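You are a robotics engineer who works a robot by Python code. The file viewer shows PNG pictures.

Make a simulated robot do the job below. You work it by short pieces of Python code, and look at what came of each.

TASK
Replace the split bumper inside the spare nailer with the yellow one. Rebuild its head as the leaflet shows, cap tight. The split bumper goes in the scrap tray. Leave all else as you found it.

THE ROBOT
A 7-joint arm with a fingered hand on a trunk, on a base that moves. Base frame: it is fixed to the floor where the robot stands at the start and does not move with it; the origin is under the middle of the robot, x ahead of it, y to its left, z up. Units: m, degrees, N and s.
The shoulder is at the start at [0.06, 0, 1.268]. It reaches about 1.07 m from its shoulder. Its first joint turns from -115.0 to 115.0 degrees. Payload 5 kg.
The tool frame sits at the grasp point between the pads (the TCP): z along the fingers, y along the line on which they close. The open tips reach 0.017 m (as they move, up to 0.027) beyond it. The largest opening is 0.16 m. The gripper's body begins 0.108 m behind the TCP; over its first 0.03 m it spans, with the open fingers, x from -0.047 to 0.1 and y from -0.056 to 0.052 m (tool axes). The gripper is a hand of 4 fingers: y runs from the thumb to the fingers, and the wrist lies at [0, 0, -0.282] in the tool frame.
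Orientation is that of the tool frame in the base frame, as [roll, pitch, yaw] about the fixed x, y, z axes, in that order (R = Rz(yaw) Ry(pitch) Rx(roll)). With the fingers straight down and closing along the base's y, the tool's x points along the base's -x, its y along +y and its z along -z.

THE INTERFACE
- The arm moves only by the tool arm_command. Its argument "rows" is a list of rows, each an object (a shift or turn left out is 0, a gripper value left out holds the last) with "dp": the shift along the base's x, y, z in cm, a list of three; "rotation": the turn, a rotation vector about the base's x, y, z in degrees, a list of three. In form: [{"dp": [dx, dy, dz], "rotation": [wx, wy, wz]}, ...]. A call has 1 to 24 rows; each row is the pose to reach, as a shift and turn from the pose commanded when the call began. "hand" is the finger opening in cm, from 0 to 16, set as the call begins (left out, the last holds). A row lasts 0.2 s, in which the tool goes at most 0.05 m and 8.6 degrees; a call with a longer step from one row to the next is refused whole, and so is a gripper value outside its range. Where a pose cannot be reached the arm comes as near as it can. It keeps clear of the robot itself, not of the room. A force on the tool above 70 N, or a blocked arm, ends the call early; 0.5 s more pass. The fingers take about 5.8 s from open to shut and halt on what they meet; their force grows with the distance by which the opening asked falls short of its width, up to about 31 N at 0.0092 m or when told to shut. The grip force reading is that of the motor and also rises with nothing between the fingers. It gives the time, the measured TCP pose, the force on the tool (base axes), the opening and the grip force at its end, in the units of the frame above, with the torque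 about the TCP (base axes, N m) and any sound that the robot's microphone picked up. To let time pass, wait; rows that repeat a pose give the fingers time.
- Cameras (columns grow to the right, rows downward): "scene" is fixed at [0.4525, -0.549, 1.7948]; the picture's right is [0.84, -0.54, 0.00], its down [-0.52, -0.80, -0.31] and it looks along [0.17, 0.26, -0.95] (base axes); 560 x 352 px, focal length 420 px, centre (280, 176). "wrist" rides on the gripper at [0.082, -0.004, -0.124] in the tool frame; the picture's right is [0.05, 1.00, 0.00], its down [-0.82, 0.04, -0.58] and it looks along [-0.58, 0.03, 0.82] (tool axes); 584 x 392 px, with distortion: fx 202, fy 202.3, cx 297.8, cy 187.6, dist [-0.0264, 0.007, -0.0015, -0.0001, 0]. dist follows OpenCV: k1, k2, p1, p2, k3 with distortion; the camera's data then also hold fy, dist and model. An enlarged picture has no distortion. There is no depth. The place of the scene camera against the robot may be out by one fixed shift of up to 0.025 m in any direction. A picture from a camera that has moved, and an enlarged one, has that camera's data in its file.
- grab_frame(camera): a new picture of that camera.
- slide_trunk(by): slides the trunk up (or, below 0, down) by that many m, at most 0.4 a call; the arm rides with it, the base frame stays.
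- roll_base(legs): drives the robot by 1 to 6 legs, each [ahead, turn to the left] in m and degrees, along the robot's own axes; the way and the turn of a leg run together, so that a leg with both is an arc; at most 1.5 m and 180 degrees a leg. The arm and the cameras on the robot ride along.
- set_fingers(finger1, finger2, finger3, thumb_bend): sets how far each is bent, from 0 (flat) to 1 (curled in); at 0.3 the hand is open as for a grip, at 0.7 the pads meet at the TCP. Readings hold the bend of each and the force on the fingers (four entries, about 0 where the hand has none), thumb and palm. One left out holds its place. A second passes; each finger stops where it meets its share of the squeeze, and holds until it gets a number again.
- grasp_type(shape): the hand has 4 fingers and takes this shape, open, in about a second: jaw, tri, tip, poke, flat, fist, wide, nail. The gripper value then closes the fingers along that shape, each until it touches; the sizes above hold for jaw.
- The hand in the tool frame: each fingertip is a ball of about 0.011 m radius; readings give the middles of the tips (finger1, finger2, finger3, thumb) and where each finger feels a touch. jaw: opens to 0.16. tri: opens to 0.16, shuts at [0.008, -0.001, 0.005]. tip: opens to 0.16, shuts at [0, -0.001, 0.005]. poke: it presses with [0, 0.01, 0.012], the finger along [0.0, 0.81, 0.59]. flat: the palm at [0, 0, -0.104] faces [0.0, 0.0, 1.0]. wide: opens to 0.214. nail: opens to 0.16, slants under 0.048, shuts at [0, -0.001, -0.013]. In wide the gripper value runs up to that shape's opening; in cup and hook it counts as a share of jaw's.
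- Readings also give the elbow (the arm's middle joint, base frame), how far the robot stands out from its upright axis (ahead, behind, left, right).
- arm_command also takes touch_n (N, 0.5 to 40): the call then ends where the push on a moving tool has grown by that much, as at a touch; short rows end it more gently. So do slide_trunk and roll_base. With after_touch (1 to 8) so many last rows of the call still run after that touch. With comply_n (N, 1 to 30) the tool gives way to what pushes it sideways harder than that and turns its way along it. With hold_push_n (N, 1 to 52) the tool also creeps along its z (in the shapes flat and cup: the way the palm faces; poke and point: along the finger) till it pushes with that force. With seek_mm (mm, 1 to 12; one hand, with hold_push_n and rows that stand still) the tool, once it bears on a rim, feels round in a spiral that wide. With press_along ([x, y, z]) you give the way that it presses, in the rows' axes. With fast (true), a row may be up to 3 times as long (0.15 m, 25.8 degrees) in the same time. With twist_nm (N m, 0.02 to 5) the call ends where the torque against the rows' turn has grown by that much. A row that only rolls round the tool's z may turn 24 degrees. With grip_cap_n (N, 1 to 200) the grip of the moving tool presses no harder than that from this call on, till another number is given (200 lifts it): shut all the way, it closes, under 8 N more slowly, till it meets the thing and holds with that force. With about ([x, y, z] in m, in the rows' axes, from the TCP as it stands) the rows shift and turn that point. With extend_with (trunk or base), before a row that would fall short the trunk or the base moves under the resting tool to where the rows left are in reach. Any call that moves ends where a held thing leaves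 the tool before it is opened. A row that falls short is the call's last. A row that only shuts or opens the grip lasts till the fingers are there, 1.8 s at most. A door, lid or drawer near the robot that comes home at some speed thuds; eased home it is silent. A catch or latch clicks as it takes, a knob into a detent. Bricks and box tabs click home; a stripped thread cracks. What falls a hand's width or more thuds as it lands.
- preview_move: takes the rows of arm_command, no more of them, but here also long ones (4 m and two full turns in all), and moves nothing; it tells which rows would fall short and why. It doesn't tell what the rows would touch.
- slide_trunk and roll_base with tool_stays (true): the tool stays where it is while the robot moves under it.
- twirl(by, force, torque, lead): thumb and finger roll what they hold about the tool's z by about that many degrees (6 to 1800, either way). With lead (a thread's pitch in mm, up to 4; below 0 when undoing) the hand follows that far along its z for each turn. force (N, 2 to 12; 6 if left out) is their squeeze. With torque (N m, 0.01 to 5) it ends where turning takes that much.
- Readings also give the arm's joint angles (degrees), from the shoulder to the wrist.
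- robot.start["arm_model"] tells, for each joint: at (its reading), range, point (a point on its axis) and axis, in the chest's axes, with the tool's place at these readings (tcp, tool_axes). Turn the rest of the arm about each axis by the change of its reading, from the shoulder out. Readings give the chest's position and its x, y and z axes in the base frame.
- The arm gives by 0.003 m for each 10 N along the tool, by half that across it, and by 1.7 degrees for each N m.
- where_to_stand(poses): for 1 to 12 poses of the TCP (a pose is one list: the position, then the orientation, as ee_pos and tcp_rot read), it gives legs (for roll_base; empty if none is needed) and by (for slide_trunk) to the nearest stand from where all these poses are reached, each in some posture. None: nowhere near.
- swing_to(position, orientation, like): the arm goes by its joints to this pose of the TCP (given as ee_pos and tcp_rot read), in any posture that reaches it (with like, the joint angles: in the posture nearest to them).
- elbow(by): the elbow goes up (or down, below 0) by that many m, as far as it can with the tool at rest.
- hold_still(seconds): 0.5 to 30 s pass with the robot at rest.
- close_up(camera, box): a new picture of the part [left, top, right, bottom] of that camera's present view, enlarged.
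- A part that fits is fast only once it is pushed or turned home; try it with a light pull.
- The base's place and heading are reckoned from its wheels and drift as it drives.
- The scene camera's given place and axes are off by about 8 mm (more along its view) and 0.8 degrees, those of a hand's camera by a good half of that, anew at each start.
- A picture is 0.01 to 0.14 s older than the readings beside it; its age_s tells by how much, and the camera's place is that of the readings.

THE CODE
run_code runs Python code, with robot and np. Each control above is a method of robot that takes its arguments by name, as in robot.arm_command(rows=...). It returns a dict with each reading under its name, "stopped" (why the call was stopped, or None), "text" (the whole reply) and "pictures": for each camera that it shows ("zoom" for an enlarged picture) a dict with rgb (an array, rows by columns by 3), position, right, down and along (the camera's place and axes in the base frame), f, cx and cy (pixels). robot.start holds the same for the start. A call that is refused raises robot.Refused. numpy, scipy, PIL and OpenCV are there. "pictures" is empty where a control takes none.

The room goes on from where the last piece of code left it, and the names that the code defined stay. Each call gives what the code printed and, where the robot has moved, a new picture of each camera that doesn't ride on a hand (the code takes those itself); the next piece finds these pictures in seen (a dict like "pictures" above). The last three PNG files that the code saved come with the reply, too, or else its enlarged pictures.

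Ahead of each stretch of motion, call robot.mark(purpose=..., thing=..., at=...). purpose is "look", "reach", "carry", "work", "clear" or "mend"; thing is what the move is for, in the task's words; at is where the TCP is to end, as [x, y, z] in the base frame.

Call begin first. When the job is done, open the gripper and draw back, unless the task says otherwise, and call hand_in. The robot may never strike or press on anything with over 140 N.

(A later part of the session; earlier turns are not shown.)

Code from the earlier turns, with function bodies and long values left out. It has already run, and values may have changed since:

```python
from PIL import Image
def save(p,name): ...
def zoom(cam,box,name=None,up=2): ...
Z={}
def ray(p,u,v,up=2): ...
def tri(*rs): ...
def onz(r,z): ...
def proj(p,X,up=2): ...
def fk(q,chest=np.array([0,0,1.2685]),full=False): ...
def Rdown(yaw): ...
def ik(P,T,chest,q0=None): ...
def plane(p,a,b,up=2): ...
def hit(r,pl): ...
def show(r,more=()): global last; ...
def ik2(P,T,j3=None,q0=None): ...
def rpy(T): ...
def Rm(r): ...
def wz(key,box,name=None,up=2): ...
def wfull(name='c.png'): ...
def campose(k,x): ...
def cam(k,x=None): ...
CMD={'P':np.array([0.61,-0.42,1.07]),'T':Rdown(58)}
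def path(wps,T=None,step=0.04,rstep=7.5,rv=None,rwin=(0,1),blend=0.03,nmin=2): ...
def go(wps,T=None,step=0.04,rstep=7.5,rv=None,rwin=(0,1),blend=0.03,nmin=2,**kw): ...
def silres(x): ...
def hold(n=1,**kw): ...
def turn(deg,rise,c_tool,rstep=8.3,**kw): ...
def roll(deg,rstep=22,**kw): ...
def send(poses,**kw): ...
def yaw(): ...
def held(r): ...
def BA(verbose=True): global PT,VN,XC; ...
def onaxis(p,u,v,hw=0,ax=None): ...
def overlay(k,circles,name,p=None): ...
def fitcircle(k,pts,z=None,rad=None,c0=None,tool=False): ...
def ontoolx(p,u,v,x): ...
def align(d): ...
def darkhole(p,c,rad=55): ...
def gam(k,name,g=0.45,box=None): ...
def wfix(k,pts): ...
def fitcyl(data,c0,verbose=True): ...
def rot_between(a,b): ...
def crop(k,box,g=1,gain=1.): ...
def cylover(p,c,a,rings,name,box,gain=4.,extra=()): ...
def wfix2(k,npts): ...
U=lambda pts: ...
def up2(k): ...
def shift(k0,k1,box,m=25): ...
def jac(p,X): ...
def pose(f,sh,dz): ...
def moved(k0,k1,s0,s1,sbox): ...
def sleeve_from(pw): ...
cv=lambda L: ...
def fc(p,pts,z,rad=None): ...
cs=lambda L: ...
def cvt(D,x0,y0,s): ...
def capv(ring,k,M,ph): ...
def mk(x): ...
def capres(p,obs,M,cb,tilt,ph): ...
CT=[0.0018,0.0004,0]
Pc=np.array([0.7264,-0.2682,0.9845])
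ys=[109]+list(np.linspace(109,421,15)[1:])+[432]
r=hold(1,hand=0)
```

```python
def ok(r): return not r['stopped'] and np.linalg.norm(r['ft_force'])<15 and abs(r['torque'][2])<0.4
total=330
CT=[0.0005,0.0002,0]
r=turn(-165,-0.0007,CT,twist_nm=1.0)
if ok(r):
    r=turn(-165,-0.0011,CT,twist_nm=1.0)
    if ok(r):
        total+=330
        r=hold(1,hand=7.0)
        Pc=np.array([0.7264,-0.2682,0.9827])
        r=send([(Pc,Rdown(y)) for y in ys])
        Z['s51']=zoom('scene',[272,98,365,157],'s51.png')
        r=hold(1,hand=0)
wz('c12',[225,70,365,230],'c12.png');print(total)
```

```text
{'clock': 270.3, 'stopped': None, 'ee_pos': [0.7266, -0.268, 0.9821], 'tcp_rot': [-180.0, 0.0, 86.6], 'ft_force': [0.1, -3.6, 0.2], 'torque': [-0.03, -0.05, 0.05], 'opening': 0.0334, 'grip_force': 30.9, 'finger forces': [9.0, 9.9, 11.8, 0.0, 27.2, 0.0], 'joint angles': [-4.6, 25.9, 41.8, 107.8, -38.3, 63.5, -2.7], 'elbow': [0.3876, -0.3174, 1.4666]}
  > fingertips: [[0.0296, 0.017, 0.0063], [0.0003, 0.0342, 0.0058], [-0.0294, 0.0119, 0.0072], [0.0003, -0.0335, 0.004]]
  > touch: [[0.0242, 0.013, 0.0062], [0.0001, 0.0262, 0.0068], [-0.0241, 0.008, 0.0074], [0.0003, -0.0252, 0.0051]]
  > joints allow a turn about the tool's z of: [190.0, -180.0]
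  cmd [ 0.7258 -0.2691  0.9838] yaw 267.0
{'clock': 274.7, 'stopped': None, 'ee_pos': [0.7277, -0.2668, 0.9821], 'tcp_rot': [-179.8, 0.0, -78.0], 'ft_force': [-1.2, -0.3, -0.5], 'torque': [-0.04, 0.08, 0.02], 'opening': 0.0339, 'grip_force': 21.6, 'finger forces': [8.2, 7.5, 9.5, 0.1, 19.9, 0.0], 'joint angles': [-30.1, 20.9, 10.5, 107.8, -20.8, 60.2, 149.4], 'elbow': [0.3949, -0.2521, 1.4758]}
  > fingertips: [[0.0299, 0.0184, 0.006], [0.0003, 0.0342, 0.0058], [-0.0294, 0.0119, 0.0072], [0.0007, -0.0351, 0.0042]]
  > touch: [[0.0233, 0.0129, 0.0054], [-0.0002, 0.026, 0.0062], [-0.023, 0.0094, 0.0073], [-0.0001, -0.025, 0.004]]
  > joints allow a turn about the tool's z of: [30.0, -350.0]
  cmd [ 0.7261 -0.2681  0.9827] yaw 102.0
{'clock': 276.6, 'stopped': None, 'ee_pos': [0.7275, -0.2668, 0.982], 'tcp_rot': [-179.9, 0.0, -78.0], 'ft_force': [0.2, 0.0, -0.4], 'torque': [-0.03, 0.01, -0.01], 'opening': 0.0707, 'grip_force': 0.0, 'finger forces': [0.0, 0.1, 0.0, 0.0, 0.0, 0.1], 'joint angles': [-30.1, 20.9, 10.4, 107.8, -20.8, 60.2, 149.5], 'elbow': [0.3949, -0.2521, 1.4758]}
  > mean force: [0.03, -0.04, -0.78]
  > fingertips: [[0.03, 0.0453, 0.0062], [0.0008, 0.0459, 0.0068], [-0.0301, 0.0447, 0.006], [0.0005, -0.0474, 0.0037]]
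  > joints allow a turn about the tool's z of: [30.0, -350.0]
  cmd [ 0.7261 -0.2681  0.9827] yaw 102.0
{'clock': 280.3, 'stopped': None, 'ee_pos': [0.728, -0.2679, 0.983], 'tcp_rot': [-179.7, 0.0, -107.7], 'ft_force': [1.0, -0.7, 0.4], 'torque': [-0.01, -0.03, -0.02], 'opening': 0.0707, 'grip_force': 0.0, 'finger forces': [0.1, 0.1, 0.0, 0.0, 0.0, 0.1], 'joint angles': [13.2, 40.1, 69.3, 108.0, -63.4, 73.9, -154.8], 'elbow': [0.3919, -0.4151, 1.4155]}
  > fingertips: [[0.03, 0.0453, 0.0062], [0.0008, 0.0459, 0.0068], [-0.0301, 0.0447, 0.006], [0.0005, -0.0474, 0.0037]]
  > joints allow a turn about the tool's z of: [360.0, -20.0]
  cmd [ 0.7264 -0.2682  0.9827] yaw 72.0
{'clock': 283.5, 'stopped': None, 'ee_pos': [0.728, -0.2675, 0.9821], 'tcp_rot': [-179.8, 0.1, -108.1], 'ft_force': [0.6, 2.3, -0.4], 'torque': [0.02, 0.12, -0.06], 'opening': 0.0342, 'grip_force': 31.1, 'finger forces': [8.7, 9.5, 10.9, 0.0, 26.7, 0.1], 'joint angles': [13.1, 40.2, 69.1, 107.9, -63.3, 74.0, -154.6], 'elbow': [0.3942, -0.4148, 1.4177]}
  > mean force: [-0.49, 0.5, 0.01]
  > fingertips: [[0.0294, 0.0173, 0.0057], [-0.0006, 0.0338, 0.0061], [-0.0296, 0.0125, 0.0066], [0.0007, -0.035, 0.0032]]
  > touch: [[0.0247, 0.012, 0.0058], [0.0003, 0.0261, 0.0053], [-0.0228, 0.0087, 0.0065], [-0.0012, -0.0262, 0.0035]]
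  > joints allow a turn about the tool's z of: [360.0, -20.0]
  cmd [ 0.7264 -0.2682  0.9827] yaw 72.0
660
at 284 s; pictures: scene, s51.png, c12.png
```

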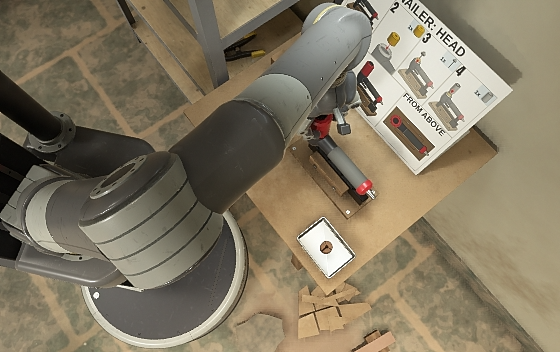

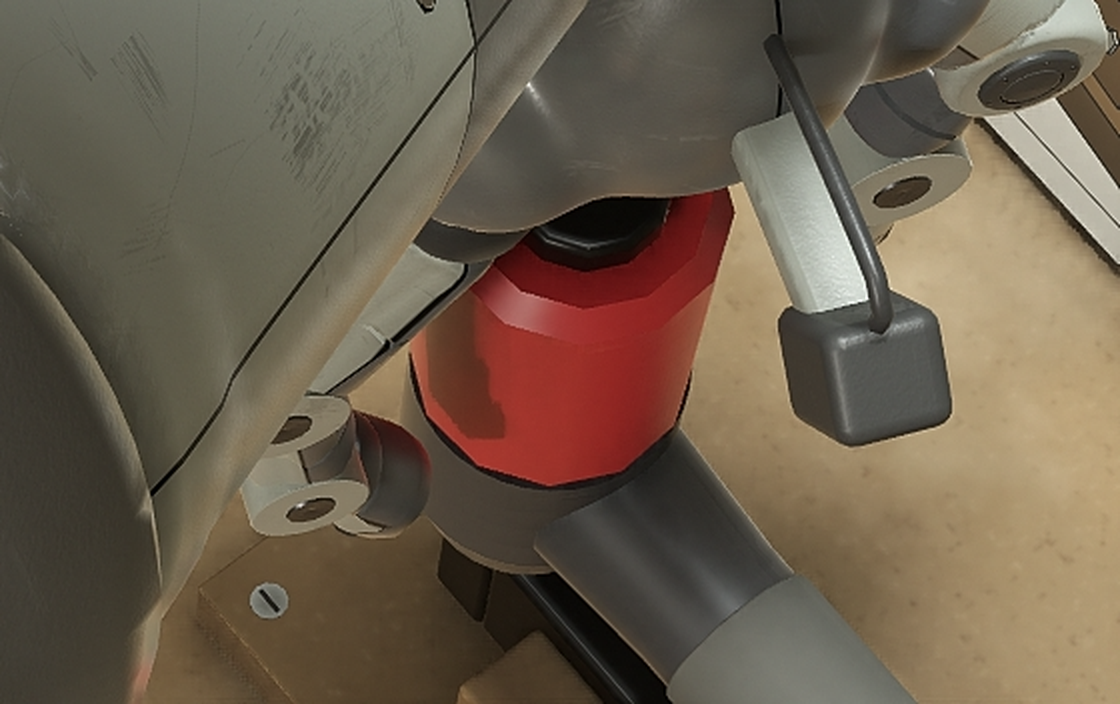

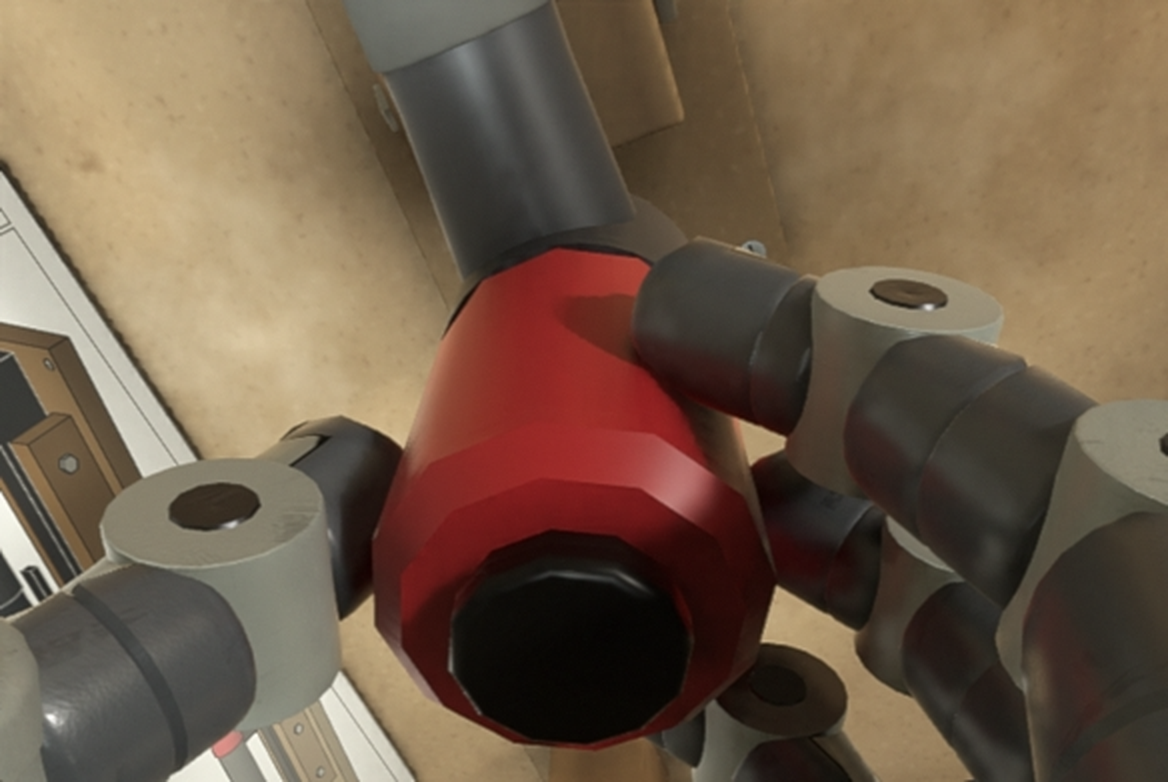

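```python
CT=[0.0002,0.0001,0]
r=turn(-165,-0.0007,CT,twist_nm=1.0)
if ok(r):
    r=turn(-165,-0.0011,CT,twist_nm=1.0)
    if ok(r): total+=330
wz('c13',[225,70,365,230],'c13.png');print(total)
wz('c14',[260,100,335,150],'c14.png')
```

```text
{'clock': 288.1, 'stopped': None, 'ee_pos': [0.728, -0.2688, 0.9812], 'tcp_rot': [-179.8, -0.2, 86.9], 'ft_force': [1.6, -3.8, 0.5], 'torque': [0.02, 0.02, 0.08], 'opening': 0.0337, 'grip_force': 30.8, 'finger forces': [10.2, 9.7, 12.3, 0.1, 28.0, 0.0], 'joint angles': [-4.8, 26.3, 41.6, 107.4, -38.4, 63.8, -3.2], 'elbow': [0.3905, -0.3222, 1.464]}
  > fingertips: [[0.0294, 0.0163, 0.006], [-0.0007, 0.033, 0.0067], [-0.0304, 0.011, 0.007], [0.0007, -0.035, 0.0032]]
  > touch: [[0.024, 0.0121, 0.0055], [-0.0005, 0.0246, 0.0059], [-0.0239, 0.0071, 0.0063], [-0.0005, -0.0264, 0.0033]]
  > joints allow a turn about the tool's z of: [190.0, -180.0]
  cmd [ 0.7261 -0.2686  0.982 ] yaw 267.0
{'clock': 292.8, 'stopped': None, 'ee_pos': [0.7264, -0.2678, 0.98], 'tcp_rot': [-179.9, 0.1, -77.7], 'ft_force': [-2.5, -0.1, 1.0], 'torque': [0.03, 0.03, 0.03], 'opening': 0.0338, 'grip_force': 30.7, 'finger forces': [9.5, 9.3, 10.7, 0.1, 22.6, 0.1], 'joint angles': [-28.6, 21.3, 12.1, 107.7, -21.7, 60.3, 149.8], 'elbow': [0.3941, -0.2535, 1.4781]}
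  > fingertips: [[0.0299, 0.0168, 0.0058], [-0.0005, 0.0343, 0.0063], [-0.0303, 0.0117, 0.0069], [0.0007, -0.035, 0.0032]]
  > touch: [[0.0242, 0.0124, 0.0061], [0.0006, 0.026, 0.0067], [-0.0238, 0.0079, 0.0073], [-0.0011, -0.0252, 0.0032]]
  > joints allow a turn about the tool's z of: [30.0, -350.0]
  cmd [ 0.7263 -0.2681  0.9809] yaw 102.0
990
at 293 s; pictures: scene, c13.png, c14.png
```

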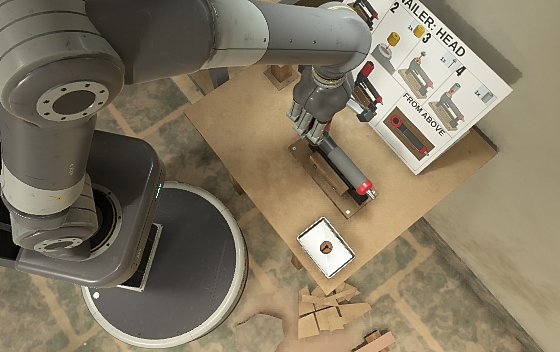

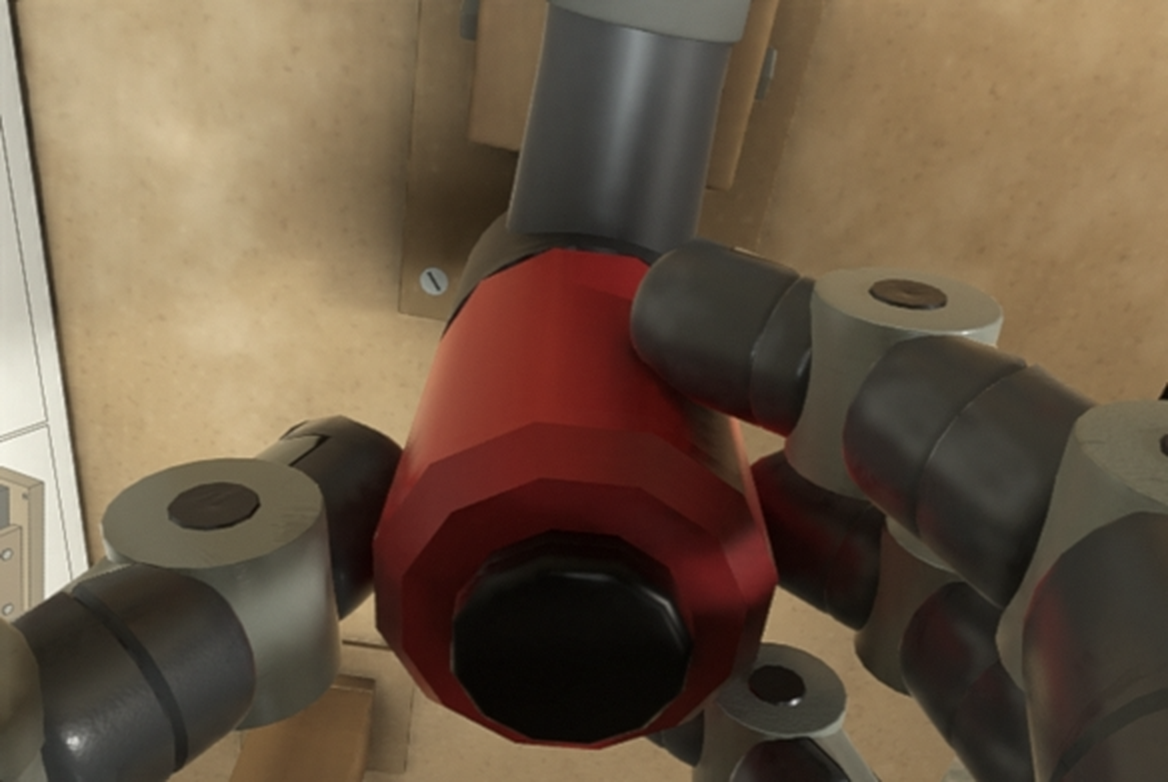

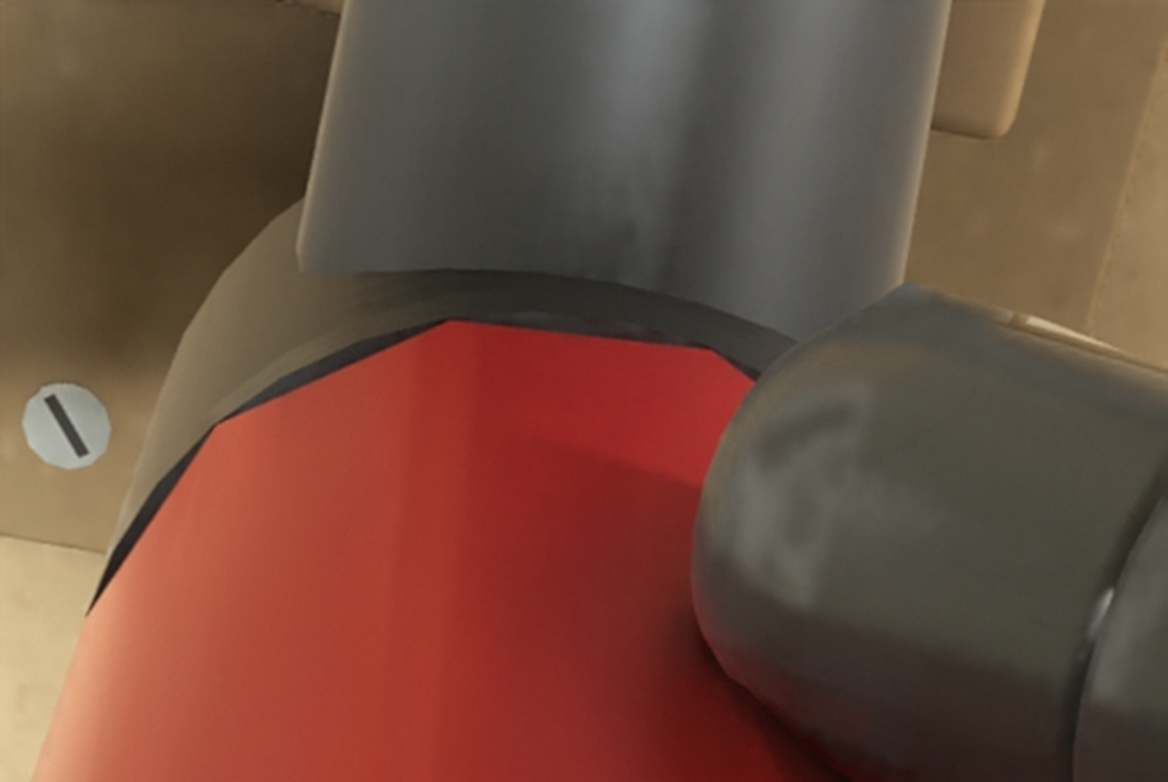

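```python
r=hold(1,hand=7.0)
Pc=np.array([0.7264,-0.2680,0.9812])
y2=[109]+list(np.linspace(109,331,11)[1:])+[342]
r=send([(Pc,Rdown(y)) for y in y2])
r=hold(1,hand=0)
wz('c15',[225,70,365,230],'c15.png')
r=turn(-130,-0.0006,[0,0,0],rstep=6,twist_nm=1.0)
print(r['text'])
wz('c16',[225,70,365,230],'c16.png')
Z['s52']=zoom('scene',[272,98,365,157],'s52.png')
```

```text
{'clock': 294.2, 'stopped': None, 'ee_pos': [0.7269, -0.2677, 0.9798], 'tcp_rot': [-180.0, 0.1, -78.1], 'ft_force': [0.0, -0.5, 0.2], 'torque': [0.05, -0.01, -0.05], 'opening': 0.0712, 'grip_force': 0.2, 'finger forces': [0.0, 0.1, 0.1, 0.1, 0.1, 0.1], 'joint angles': [-28.8, 21.3, 12.0, 107.7, -21.7, 60.2, 150.4], 'elbow': [0.3953, -0.2538, 1.4759]}
  > mean force: [-0.98, 0.18, 0.48]
  > fingertips: [[0.0293, 0.0461, 0.0058], [0.0, 0.0463, 0.008], [-0.0293, 0.0466, 0.006], [0.0001, -0.0487, 0.0045]]
  > joints allow a turn about the tool's z of: [30.0, -350.0]
  cmd [ 0.7263 -0.2681  0.9809] yaw 102.0
{'clock': 297.1, 'stopped': None, 'ee_pos': [0.7267, -0.2678, 0.98], 'tcp_rot': [-179.9, -0.2, 162.3], 'ft_force': [-0.1, 1.3, -0.4], 'torque': [0.0, 0.01, -0.02], 'opening': 0.0708, 'grip_force': 0.0, 'finger forces': [0.1, 0.1, 0.0, 0.0, 0.0, 0.0], 'joint angles': [5.2, 32.0, 56.0, 107.6, -49.8, 67.6, -71.4], 'elbow': [0.3893, -0.3659, 1.4436]}
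  > fingertips: [[0.0293, 0.0461, 0.0058], [0.0, 0.0463, 0.008], [-0.0293, 0.0466, 0.006], [-0.0003, -0.0478, 0.0043]]
  > joints allow a turn about the tool's z of: [270.0, -110.0]
  cmd [ 0.7264 -0.268   0.9812] yaw 342.0
{'clock': 300.4, 'stopped': None, 'ee_pos': [0.728, -0.267, 0.9806], 'tcp_rot': [179.9, -0.2, 161.9], 'ft_force': [2.0, 0.5, -0.6], 'torque': [0.07, -0.01, -0.04], 'opening': 0.0332, 'grip_force': 22.0, 'finger forces': [8.0, 8.3, 9.7, 0.0, 22.5, 0.0], 'joint angles': [5.2, 32.1, 55.9, 107.5, -49.7, 67.5, -71.2], 'elbow': [0.3893, -0.3659, 1.4436]}
  > mean force: [0.71, 0.36, 0.28]
  > fingertips: [[0.0306, 0.0145, 0.0062], [0.0003, 0.0316, 0.0055], [-0.0293, 0.0111, 0.0078], [0.0005, -0.0362, 0.0044]]
  > touch: [[0.0242, 0.01, 0.006], [-0.0004, 0.0246, 0.0056], [-0.0227, 0.0093, 0.0075], [0.0001, -0.0269, 0.0044]]
  > joints allow a turn about the tool's z of: [270.0, -110.0]
  cmd [ 0.7264 -0.268   0.9812] yaw 342.0
{'clock': 304.7, 'stopped': 'stopped in row 19: the torque grew by the amount asked; the commanded pose is now the measured one', 'ee_pos': [0.728, -0.2677, 0.9795], 'tcp_rot': [179.8, 0.2, 60.9], 'ft_force': [-0.1, -0.4, 0.3], 'torque': [-0.1, 0.04, 0.39], 'opening': 0.032, 'grip_force': 31.7, 'finger forces': [15.1, 11.4, 17.7, 0.1, 30.0, 0.0], 'joint angles': [-8.8, 25.0, 36.7, 107.7, -35.6, 62.3, 21.6], 'elbow': [0.3916, -0.3066, 1.4666]}
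  > fingertips: [[0.0303, 0.0109, 0.0046], [-0.0006, 0.0333, 0.0062], [-0.03, 0.0136, 0.0087], [0.0005, -0.0362, 0.0044]]
  > touch: [[0.0226, 0.0078, 0.0047], [-0.001, 0.0245, 0.0057], [-0.0237, 0.0099, 0.0087], [0.0011, -0.0266, 0.0037]]
  > joints allow a turn about the tool's z of: [170.0, -210.0]
  cmd [ 0.728  -0.2677  0.9795] yaw 240.9
clock: 304.7
ee_pos: [0.728, -0.2677, 0.9795]
tcp_rot: [179.8, 0.2, 60.9]
ft_force: [-0.1, -0.4, 0.3]
torque: [-0.1, 0.04, 0.39]
opening: 0.032
grip_force: 31.7
shape: jaw
bend: [0.7, 0.59, 0.68, 0.58]
finger forces: [15.1, 11.4, 17.7, 0.1, 30.0, 0.0]
fingertips: [[0.0303, 0.0109, 0.0046], [-0.0006, 0.0333, 0.0062], [-0.03, 0.0136, 0.0087], [0.0005, -0.0362, 0.0044]]
touch: [[0.0226, 0.0078, 0.0047], [-0.001, 0.0245, 0.0057], [-0.0237, 0.0099, 0.0087], [0.0011, -0.0266, 0.0037]]
joint angles: [-8.8, 25.0, 36.7, 107.7, -35.6, 62.3, 21.6]
elbow: [0.3916, -0.3066, 1.4666]
joints allow a turn about the tool's z of: [170.0, -210.0]
trunk travel left (down, up): [-0.738, 0.252]
robot x, y, heading: [0.183, -0.168, -45.0]
stands out: [0.535, 0.302, 0.423, 0.345]
chest position: [0.181, -0.1703, 1.1285]
chest axes: [[0.7066, -0.7076, -0.0002], [0.7076, 0.7066, -0.0001], [0.0002, 0.0, 1.0]]
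stopped in row 19: the torque grew by the amount asked; the commanded pose is now the measured one
at 305 s; pictures: scene, c15.png, c16.png, s52.png
```

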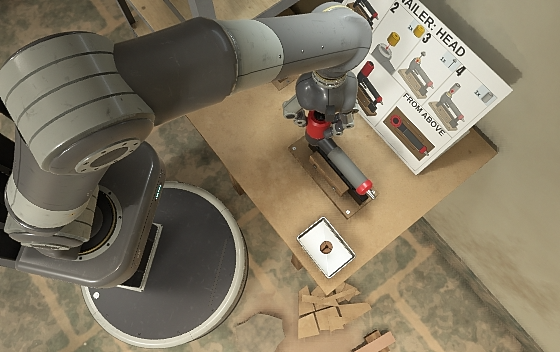

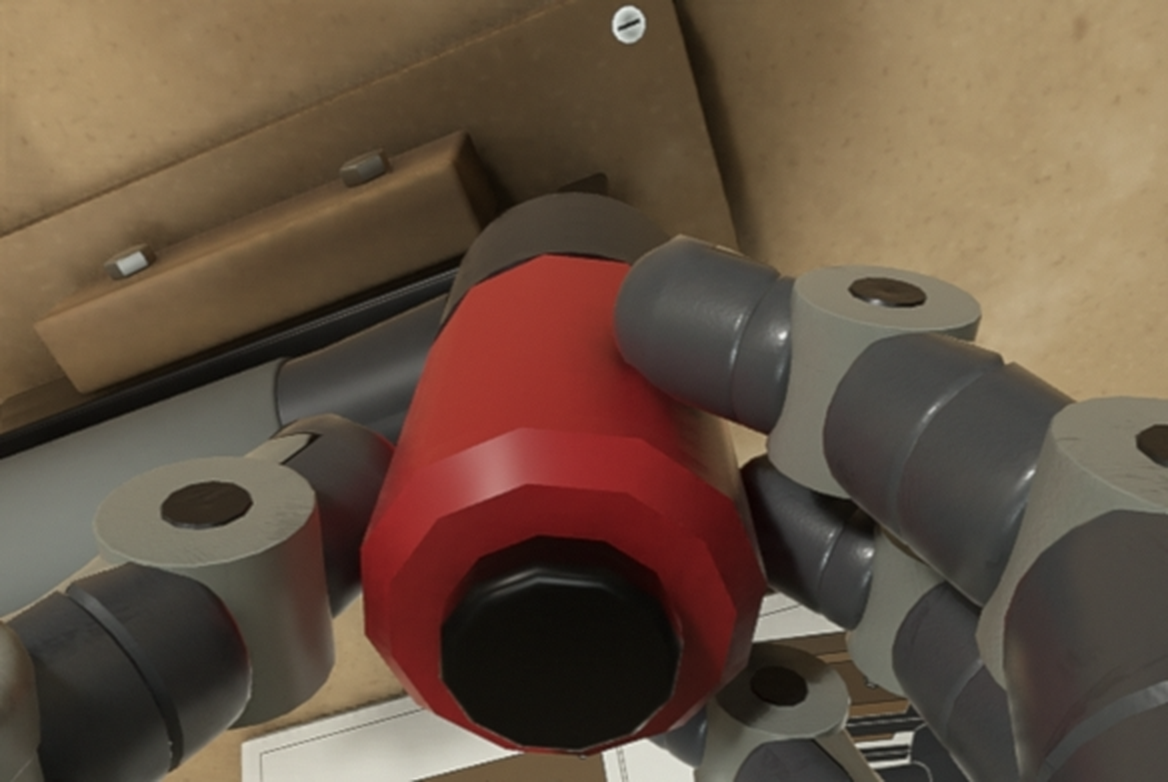

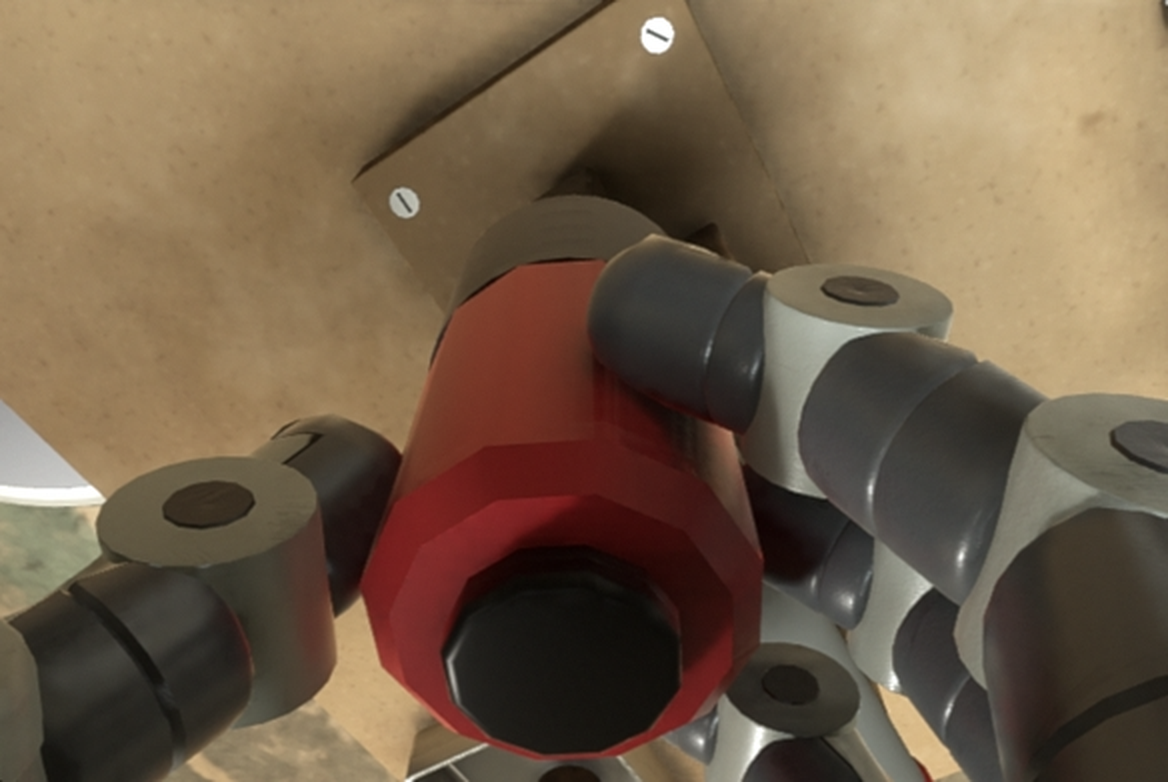

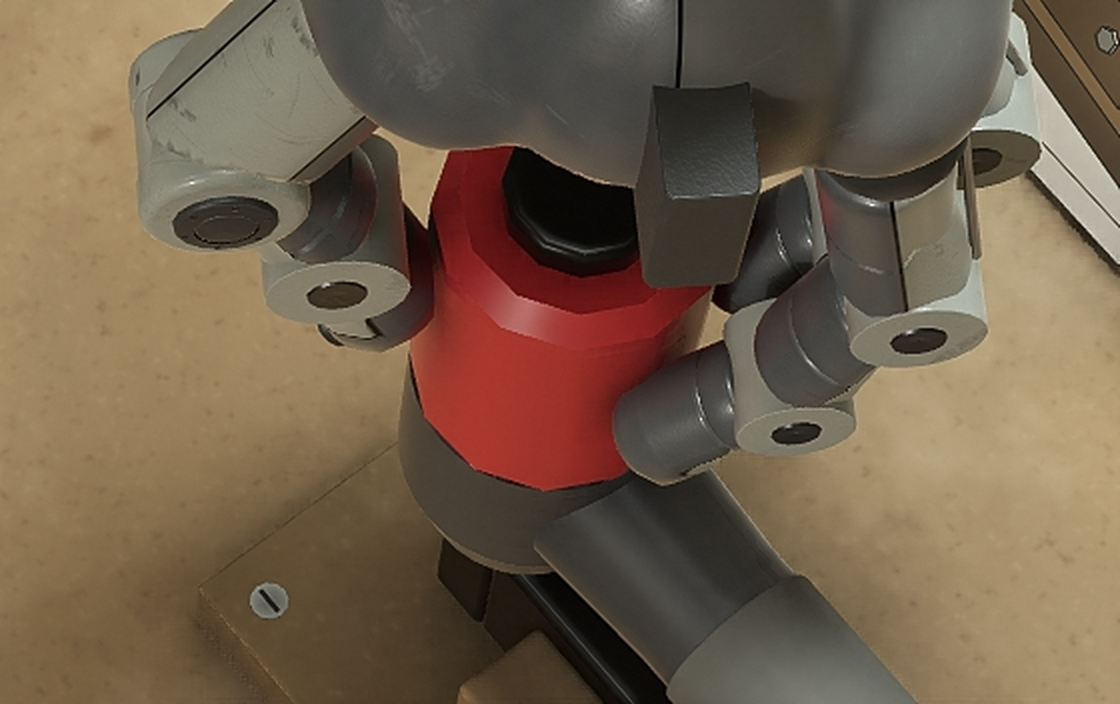

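```python
Z['s53']=zoom('scene',[280,95,375,155])
A=crop('s_cap',(280,100,680,600)).resize((600,750),Image.LANCZOS);B=crop('s53',(280,100,680,600)).resize((600,750),Image.LANCZOS)
im=Image.new('RGB',(1200,750));im.paste(A,(0,0));im.paste(B,(600,0));im.save('a.png')
ims=[crop(k,(480,260,700,510),0.7,1.4).resize((440,500),Image.LANCZOS) for k in ('s47','s51','s52')]
im=Image.new('RGB',(1320,500));[im.paste(q,(440*i,0)) for i,q in enumerate(ims)];im.save('b.png')
wz('c17',[260,100,335,150],'c17.png')
```

```text
at 305 s; pictures: a.png, b.png, c17.png
```

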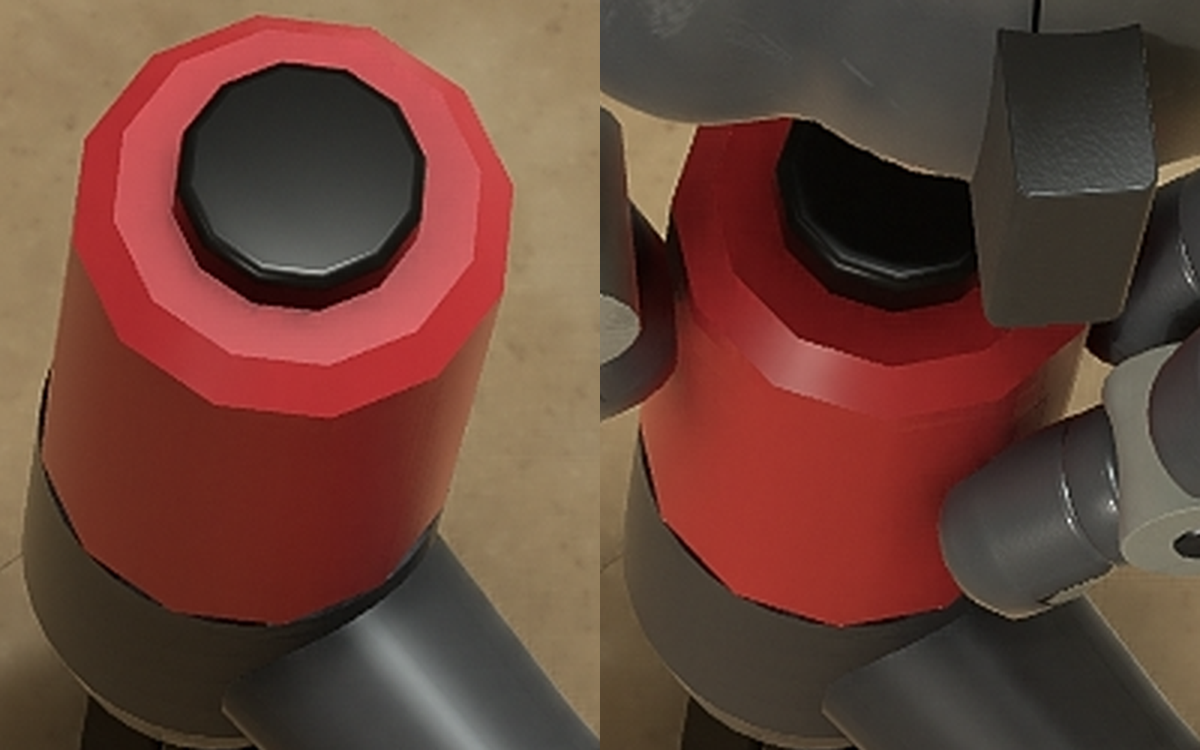

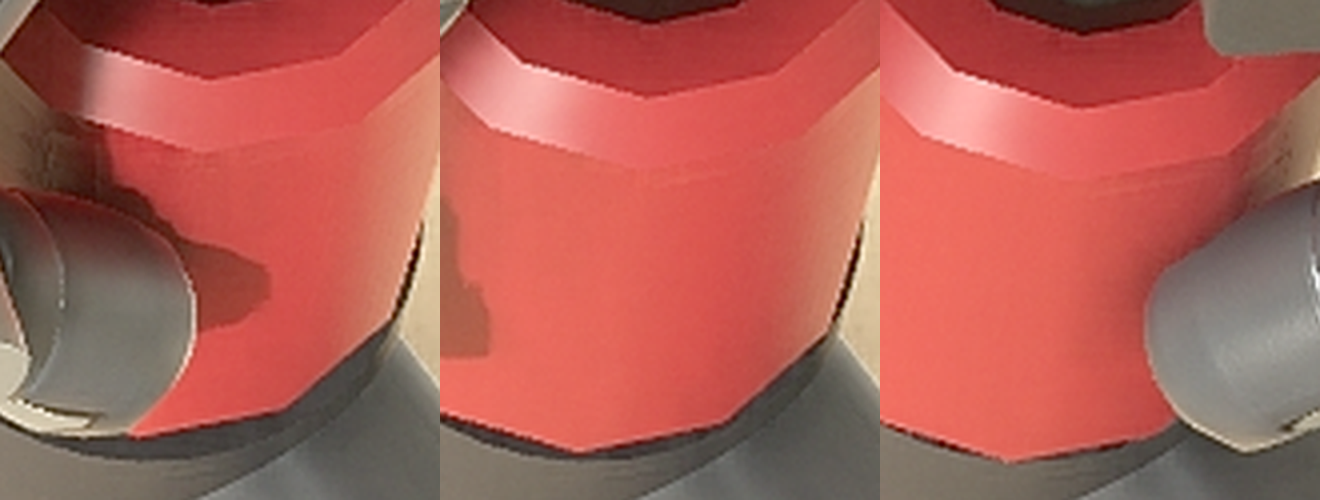

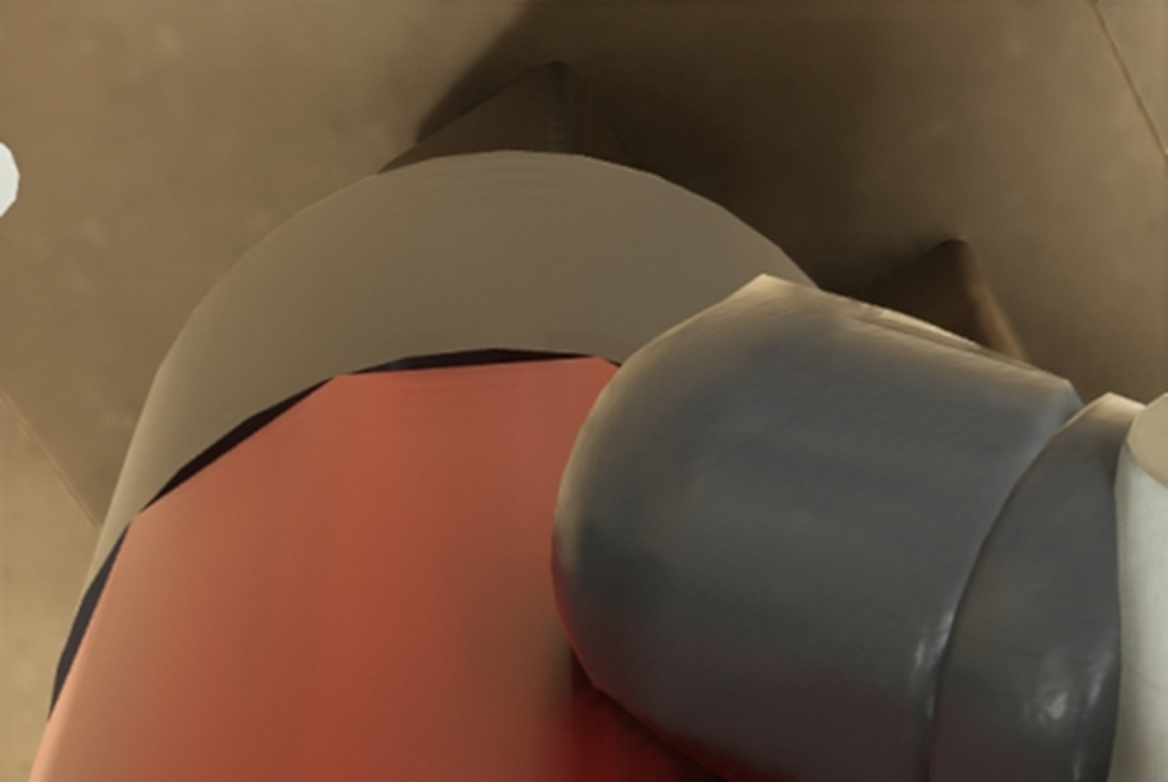

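```python
robot.mark(purpose='clear',thing='cap of the nailer',at=[0.61,-0.20,1.14])
r=hold(1,hand=7.5)
P=CMD['P']
r=go([[P[0],P[1],1.10],[0.61,-0.20,1.14]],blend=0.05)
Z['f1']=zoom('scene',[280,95,375,155])
A=crop('s_cap',(280,100,680,600)).resize((600,750),Image.LANCZOS);B=crop('f1',(280,100,680,600)).resize((600,750),Image.LANCZOS)
im=Image.new('RGB',(1200,750));im.paste(A,(0,0));im.paste(B,(600,0));im.save('a.png')
Z['f2']=zoom('scene',[200,95,490,285],'f2.png')
now=robot.grab_frame(camera='scene')['pictures']['scene']['rgb'];st=robot.start['pictures']['scene']['rgb']
Image.fromarray(np.vstack([st,now])).resize((1120,1408),Image.LANCZOS).save('f3.png')
```

```text
{'clock': 306.2, 'stopped': None, 'ee_pos': [0.728, -0.2678, 0.9795], 'tcp_rot': [179.8, 0.1, 60.0], 'ft_force': [-0.6, 0.0, -0.1], 'torque': [0.0, 0.0, 0.02], 'opening': 0.0762, 'grip_force': 0.0, 'finger forces': [0.1, 0.0, 0.1, 0.0, 0.0, 0.1], 'joint angles': [-8.8, 25.0, 36.6, 107.7, -35.3, 62.2, 22.2], 'elbow': [0.3913, -0.3079, 1.4647]}
  > mean force: [0.09, 0.05, 0.19]
  > fingertips: [[0.0298, 0.0477, 0.0064], [0.0003, 0.0485, 0.0074], [-0.03, 0.0492, 0.0061], [-0.0002, -0.0511, 0.004]]
  > joints allow a turn about the tool's z of: [170.0, -210.0]
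  cmd [ 0.728  -0.2677  0.9795] yaw 240.9
{'clock': 308.3, 'stopped': None, 'ee_pos': [0.6115, -0.1994, 1.1406], 'tcp_rot': [179.7, 0.0, 60.0], 'ft_force': [0.0, 0.2, -0.2], 'torque': [-0.01, 0.03, -0.02], 'opening': 0.0759, 'grip_force': 0.1, 'finger forces': [0.0, 0.0, 0.1, 0.0, 0.0, 0.0], 'joint angles': [-4.4, -7.2, 39.5, 115.3, -19.2, 83.1, 3.1], 'elbow': [0.2267, -0.1829, 1.5152]}
  > fingertips: [[0.0298, 0.0477, 0.0064], [0.0003, 0.0485, 0.0074], [-0.0302, 0.0482, 0.0061], [-0.0002, -0.0511, 0.004]]
  > joints allow a turn about the tool's z of: [180.0, -170.0]
  cmd [ 0.61 -0.2   1.14] yaw 240.9
at 308 s; pictures: scene, a.png, f2.png, f3.png
```

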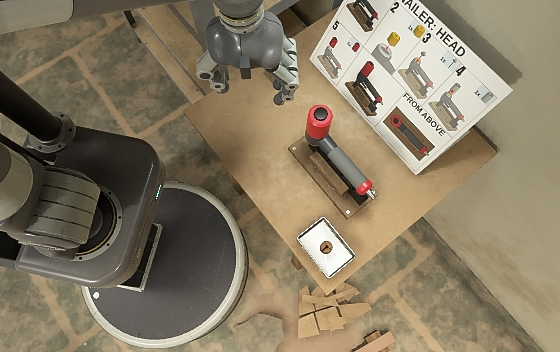

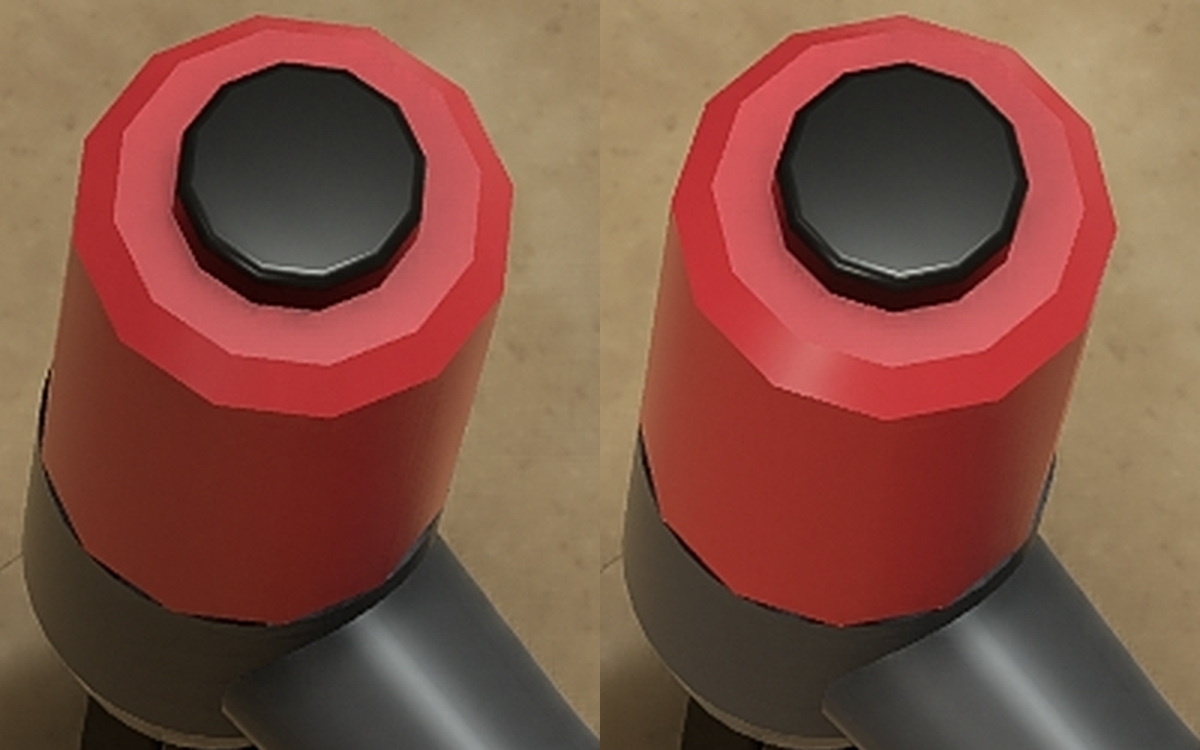

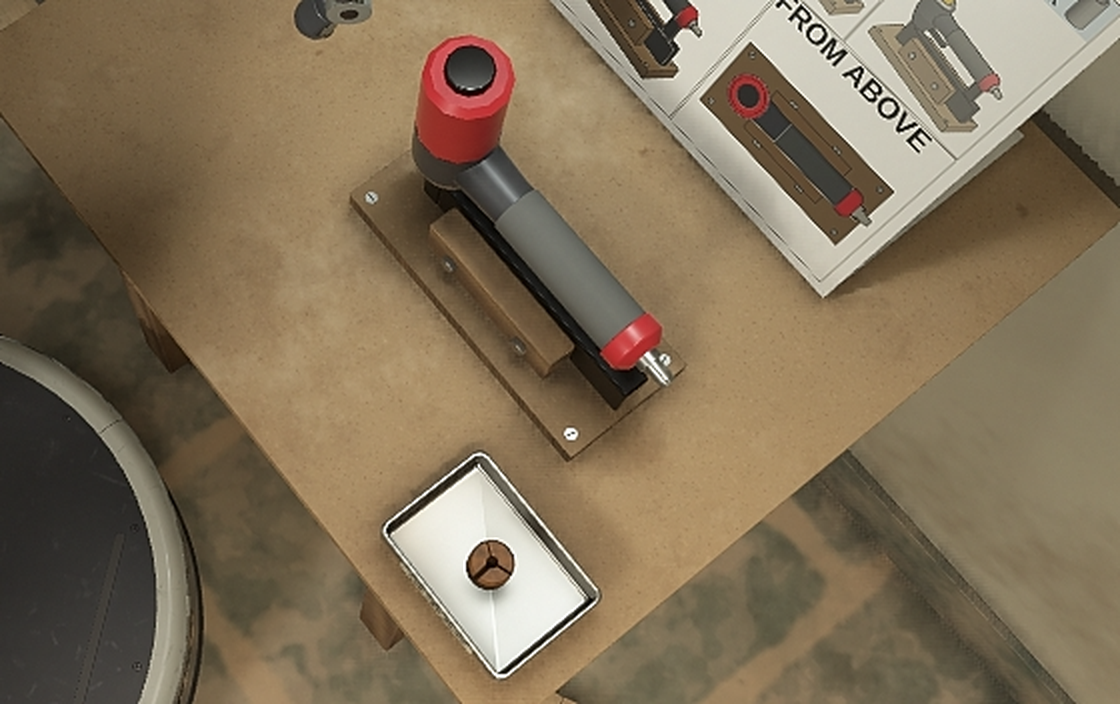

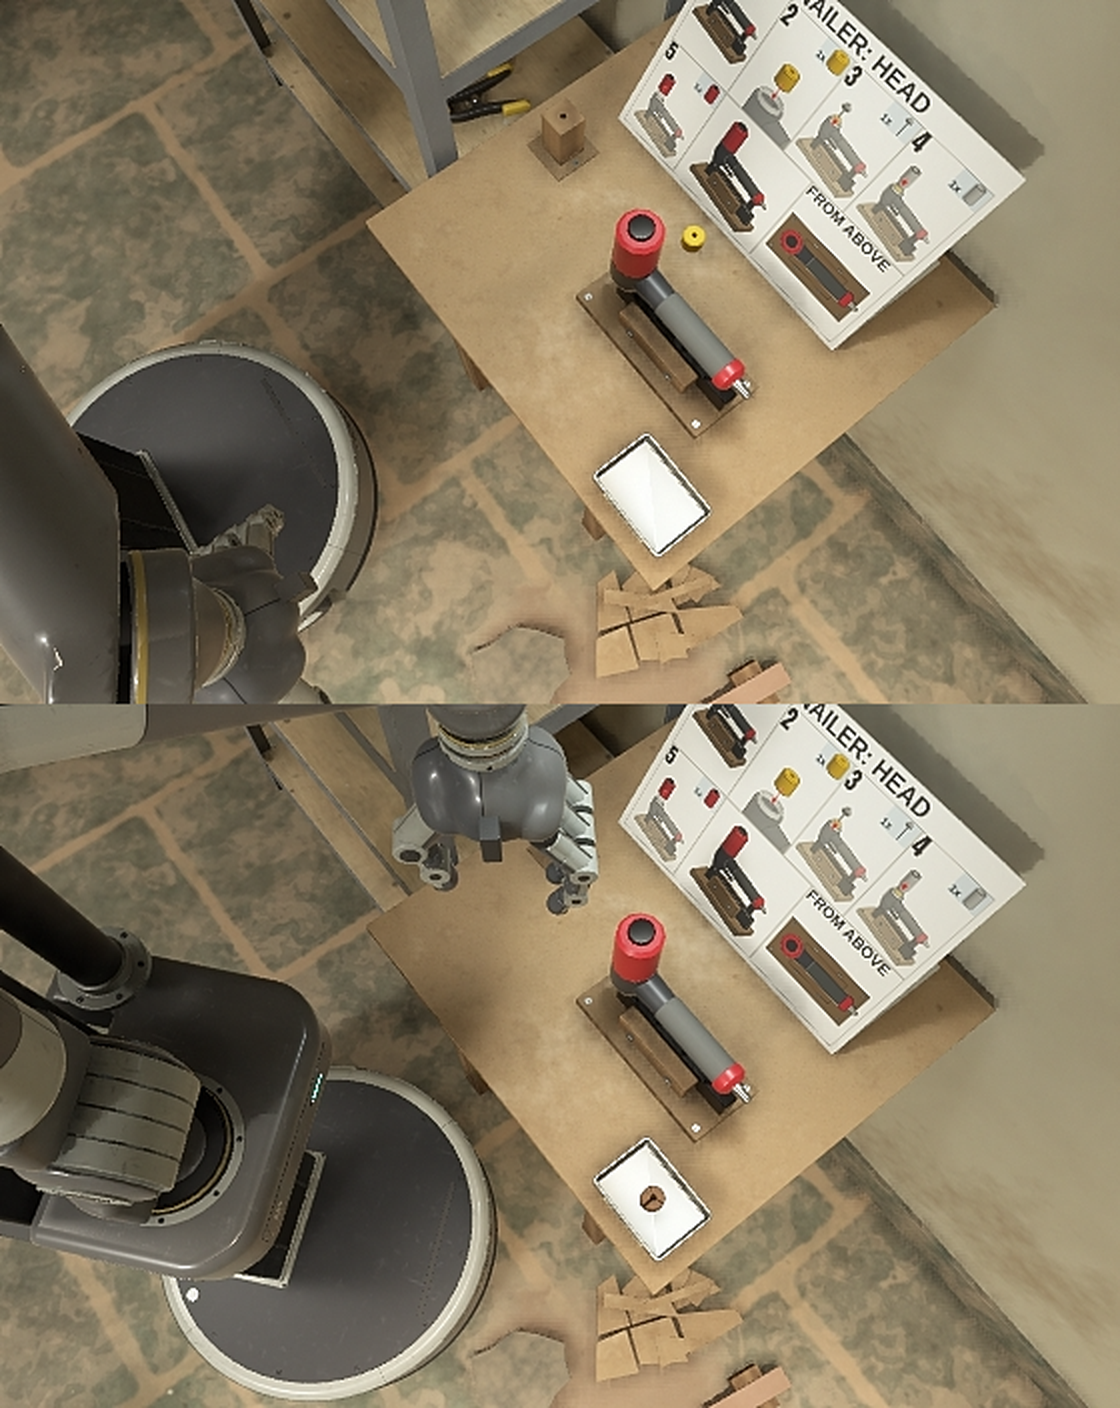

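Request:
hand_in()

```text
Handed in.
```

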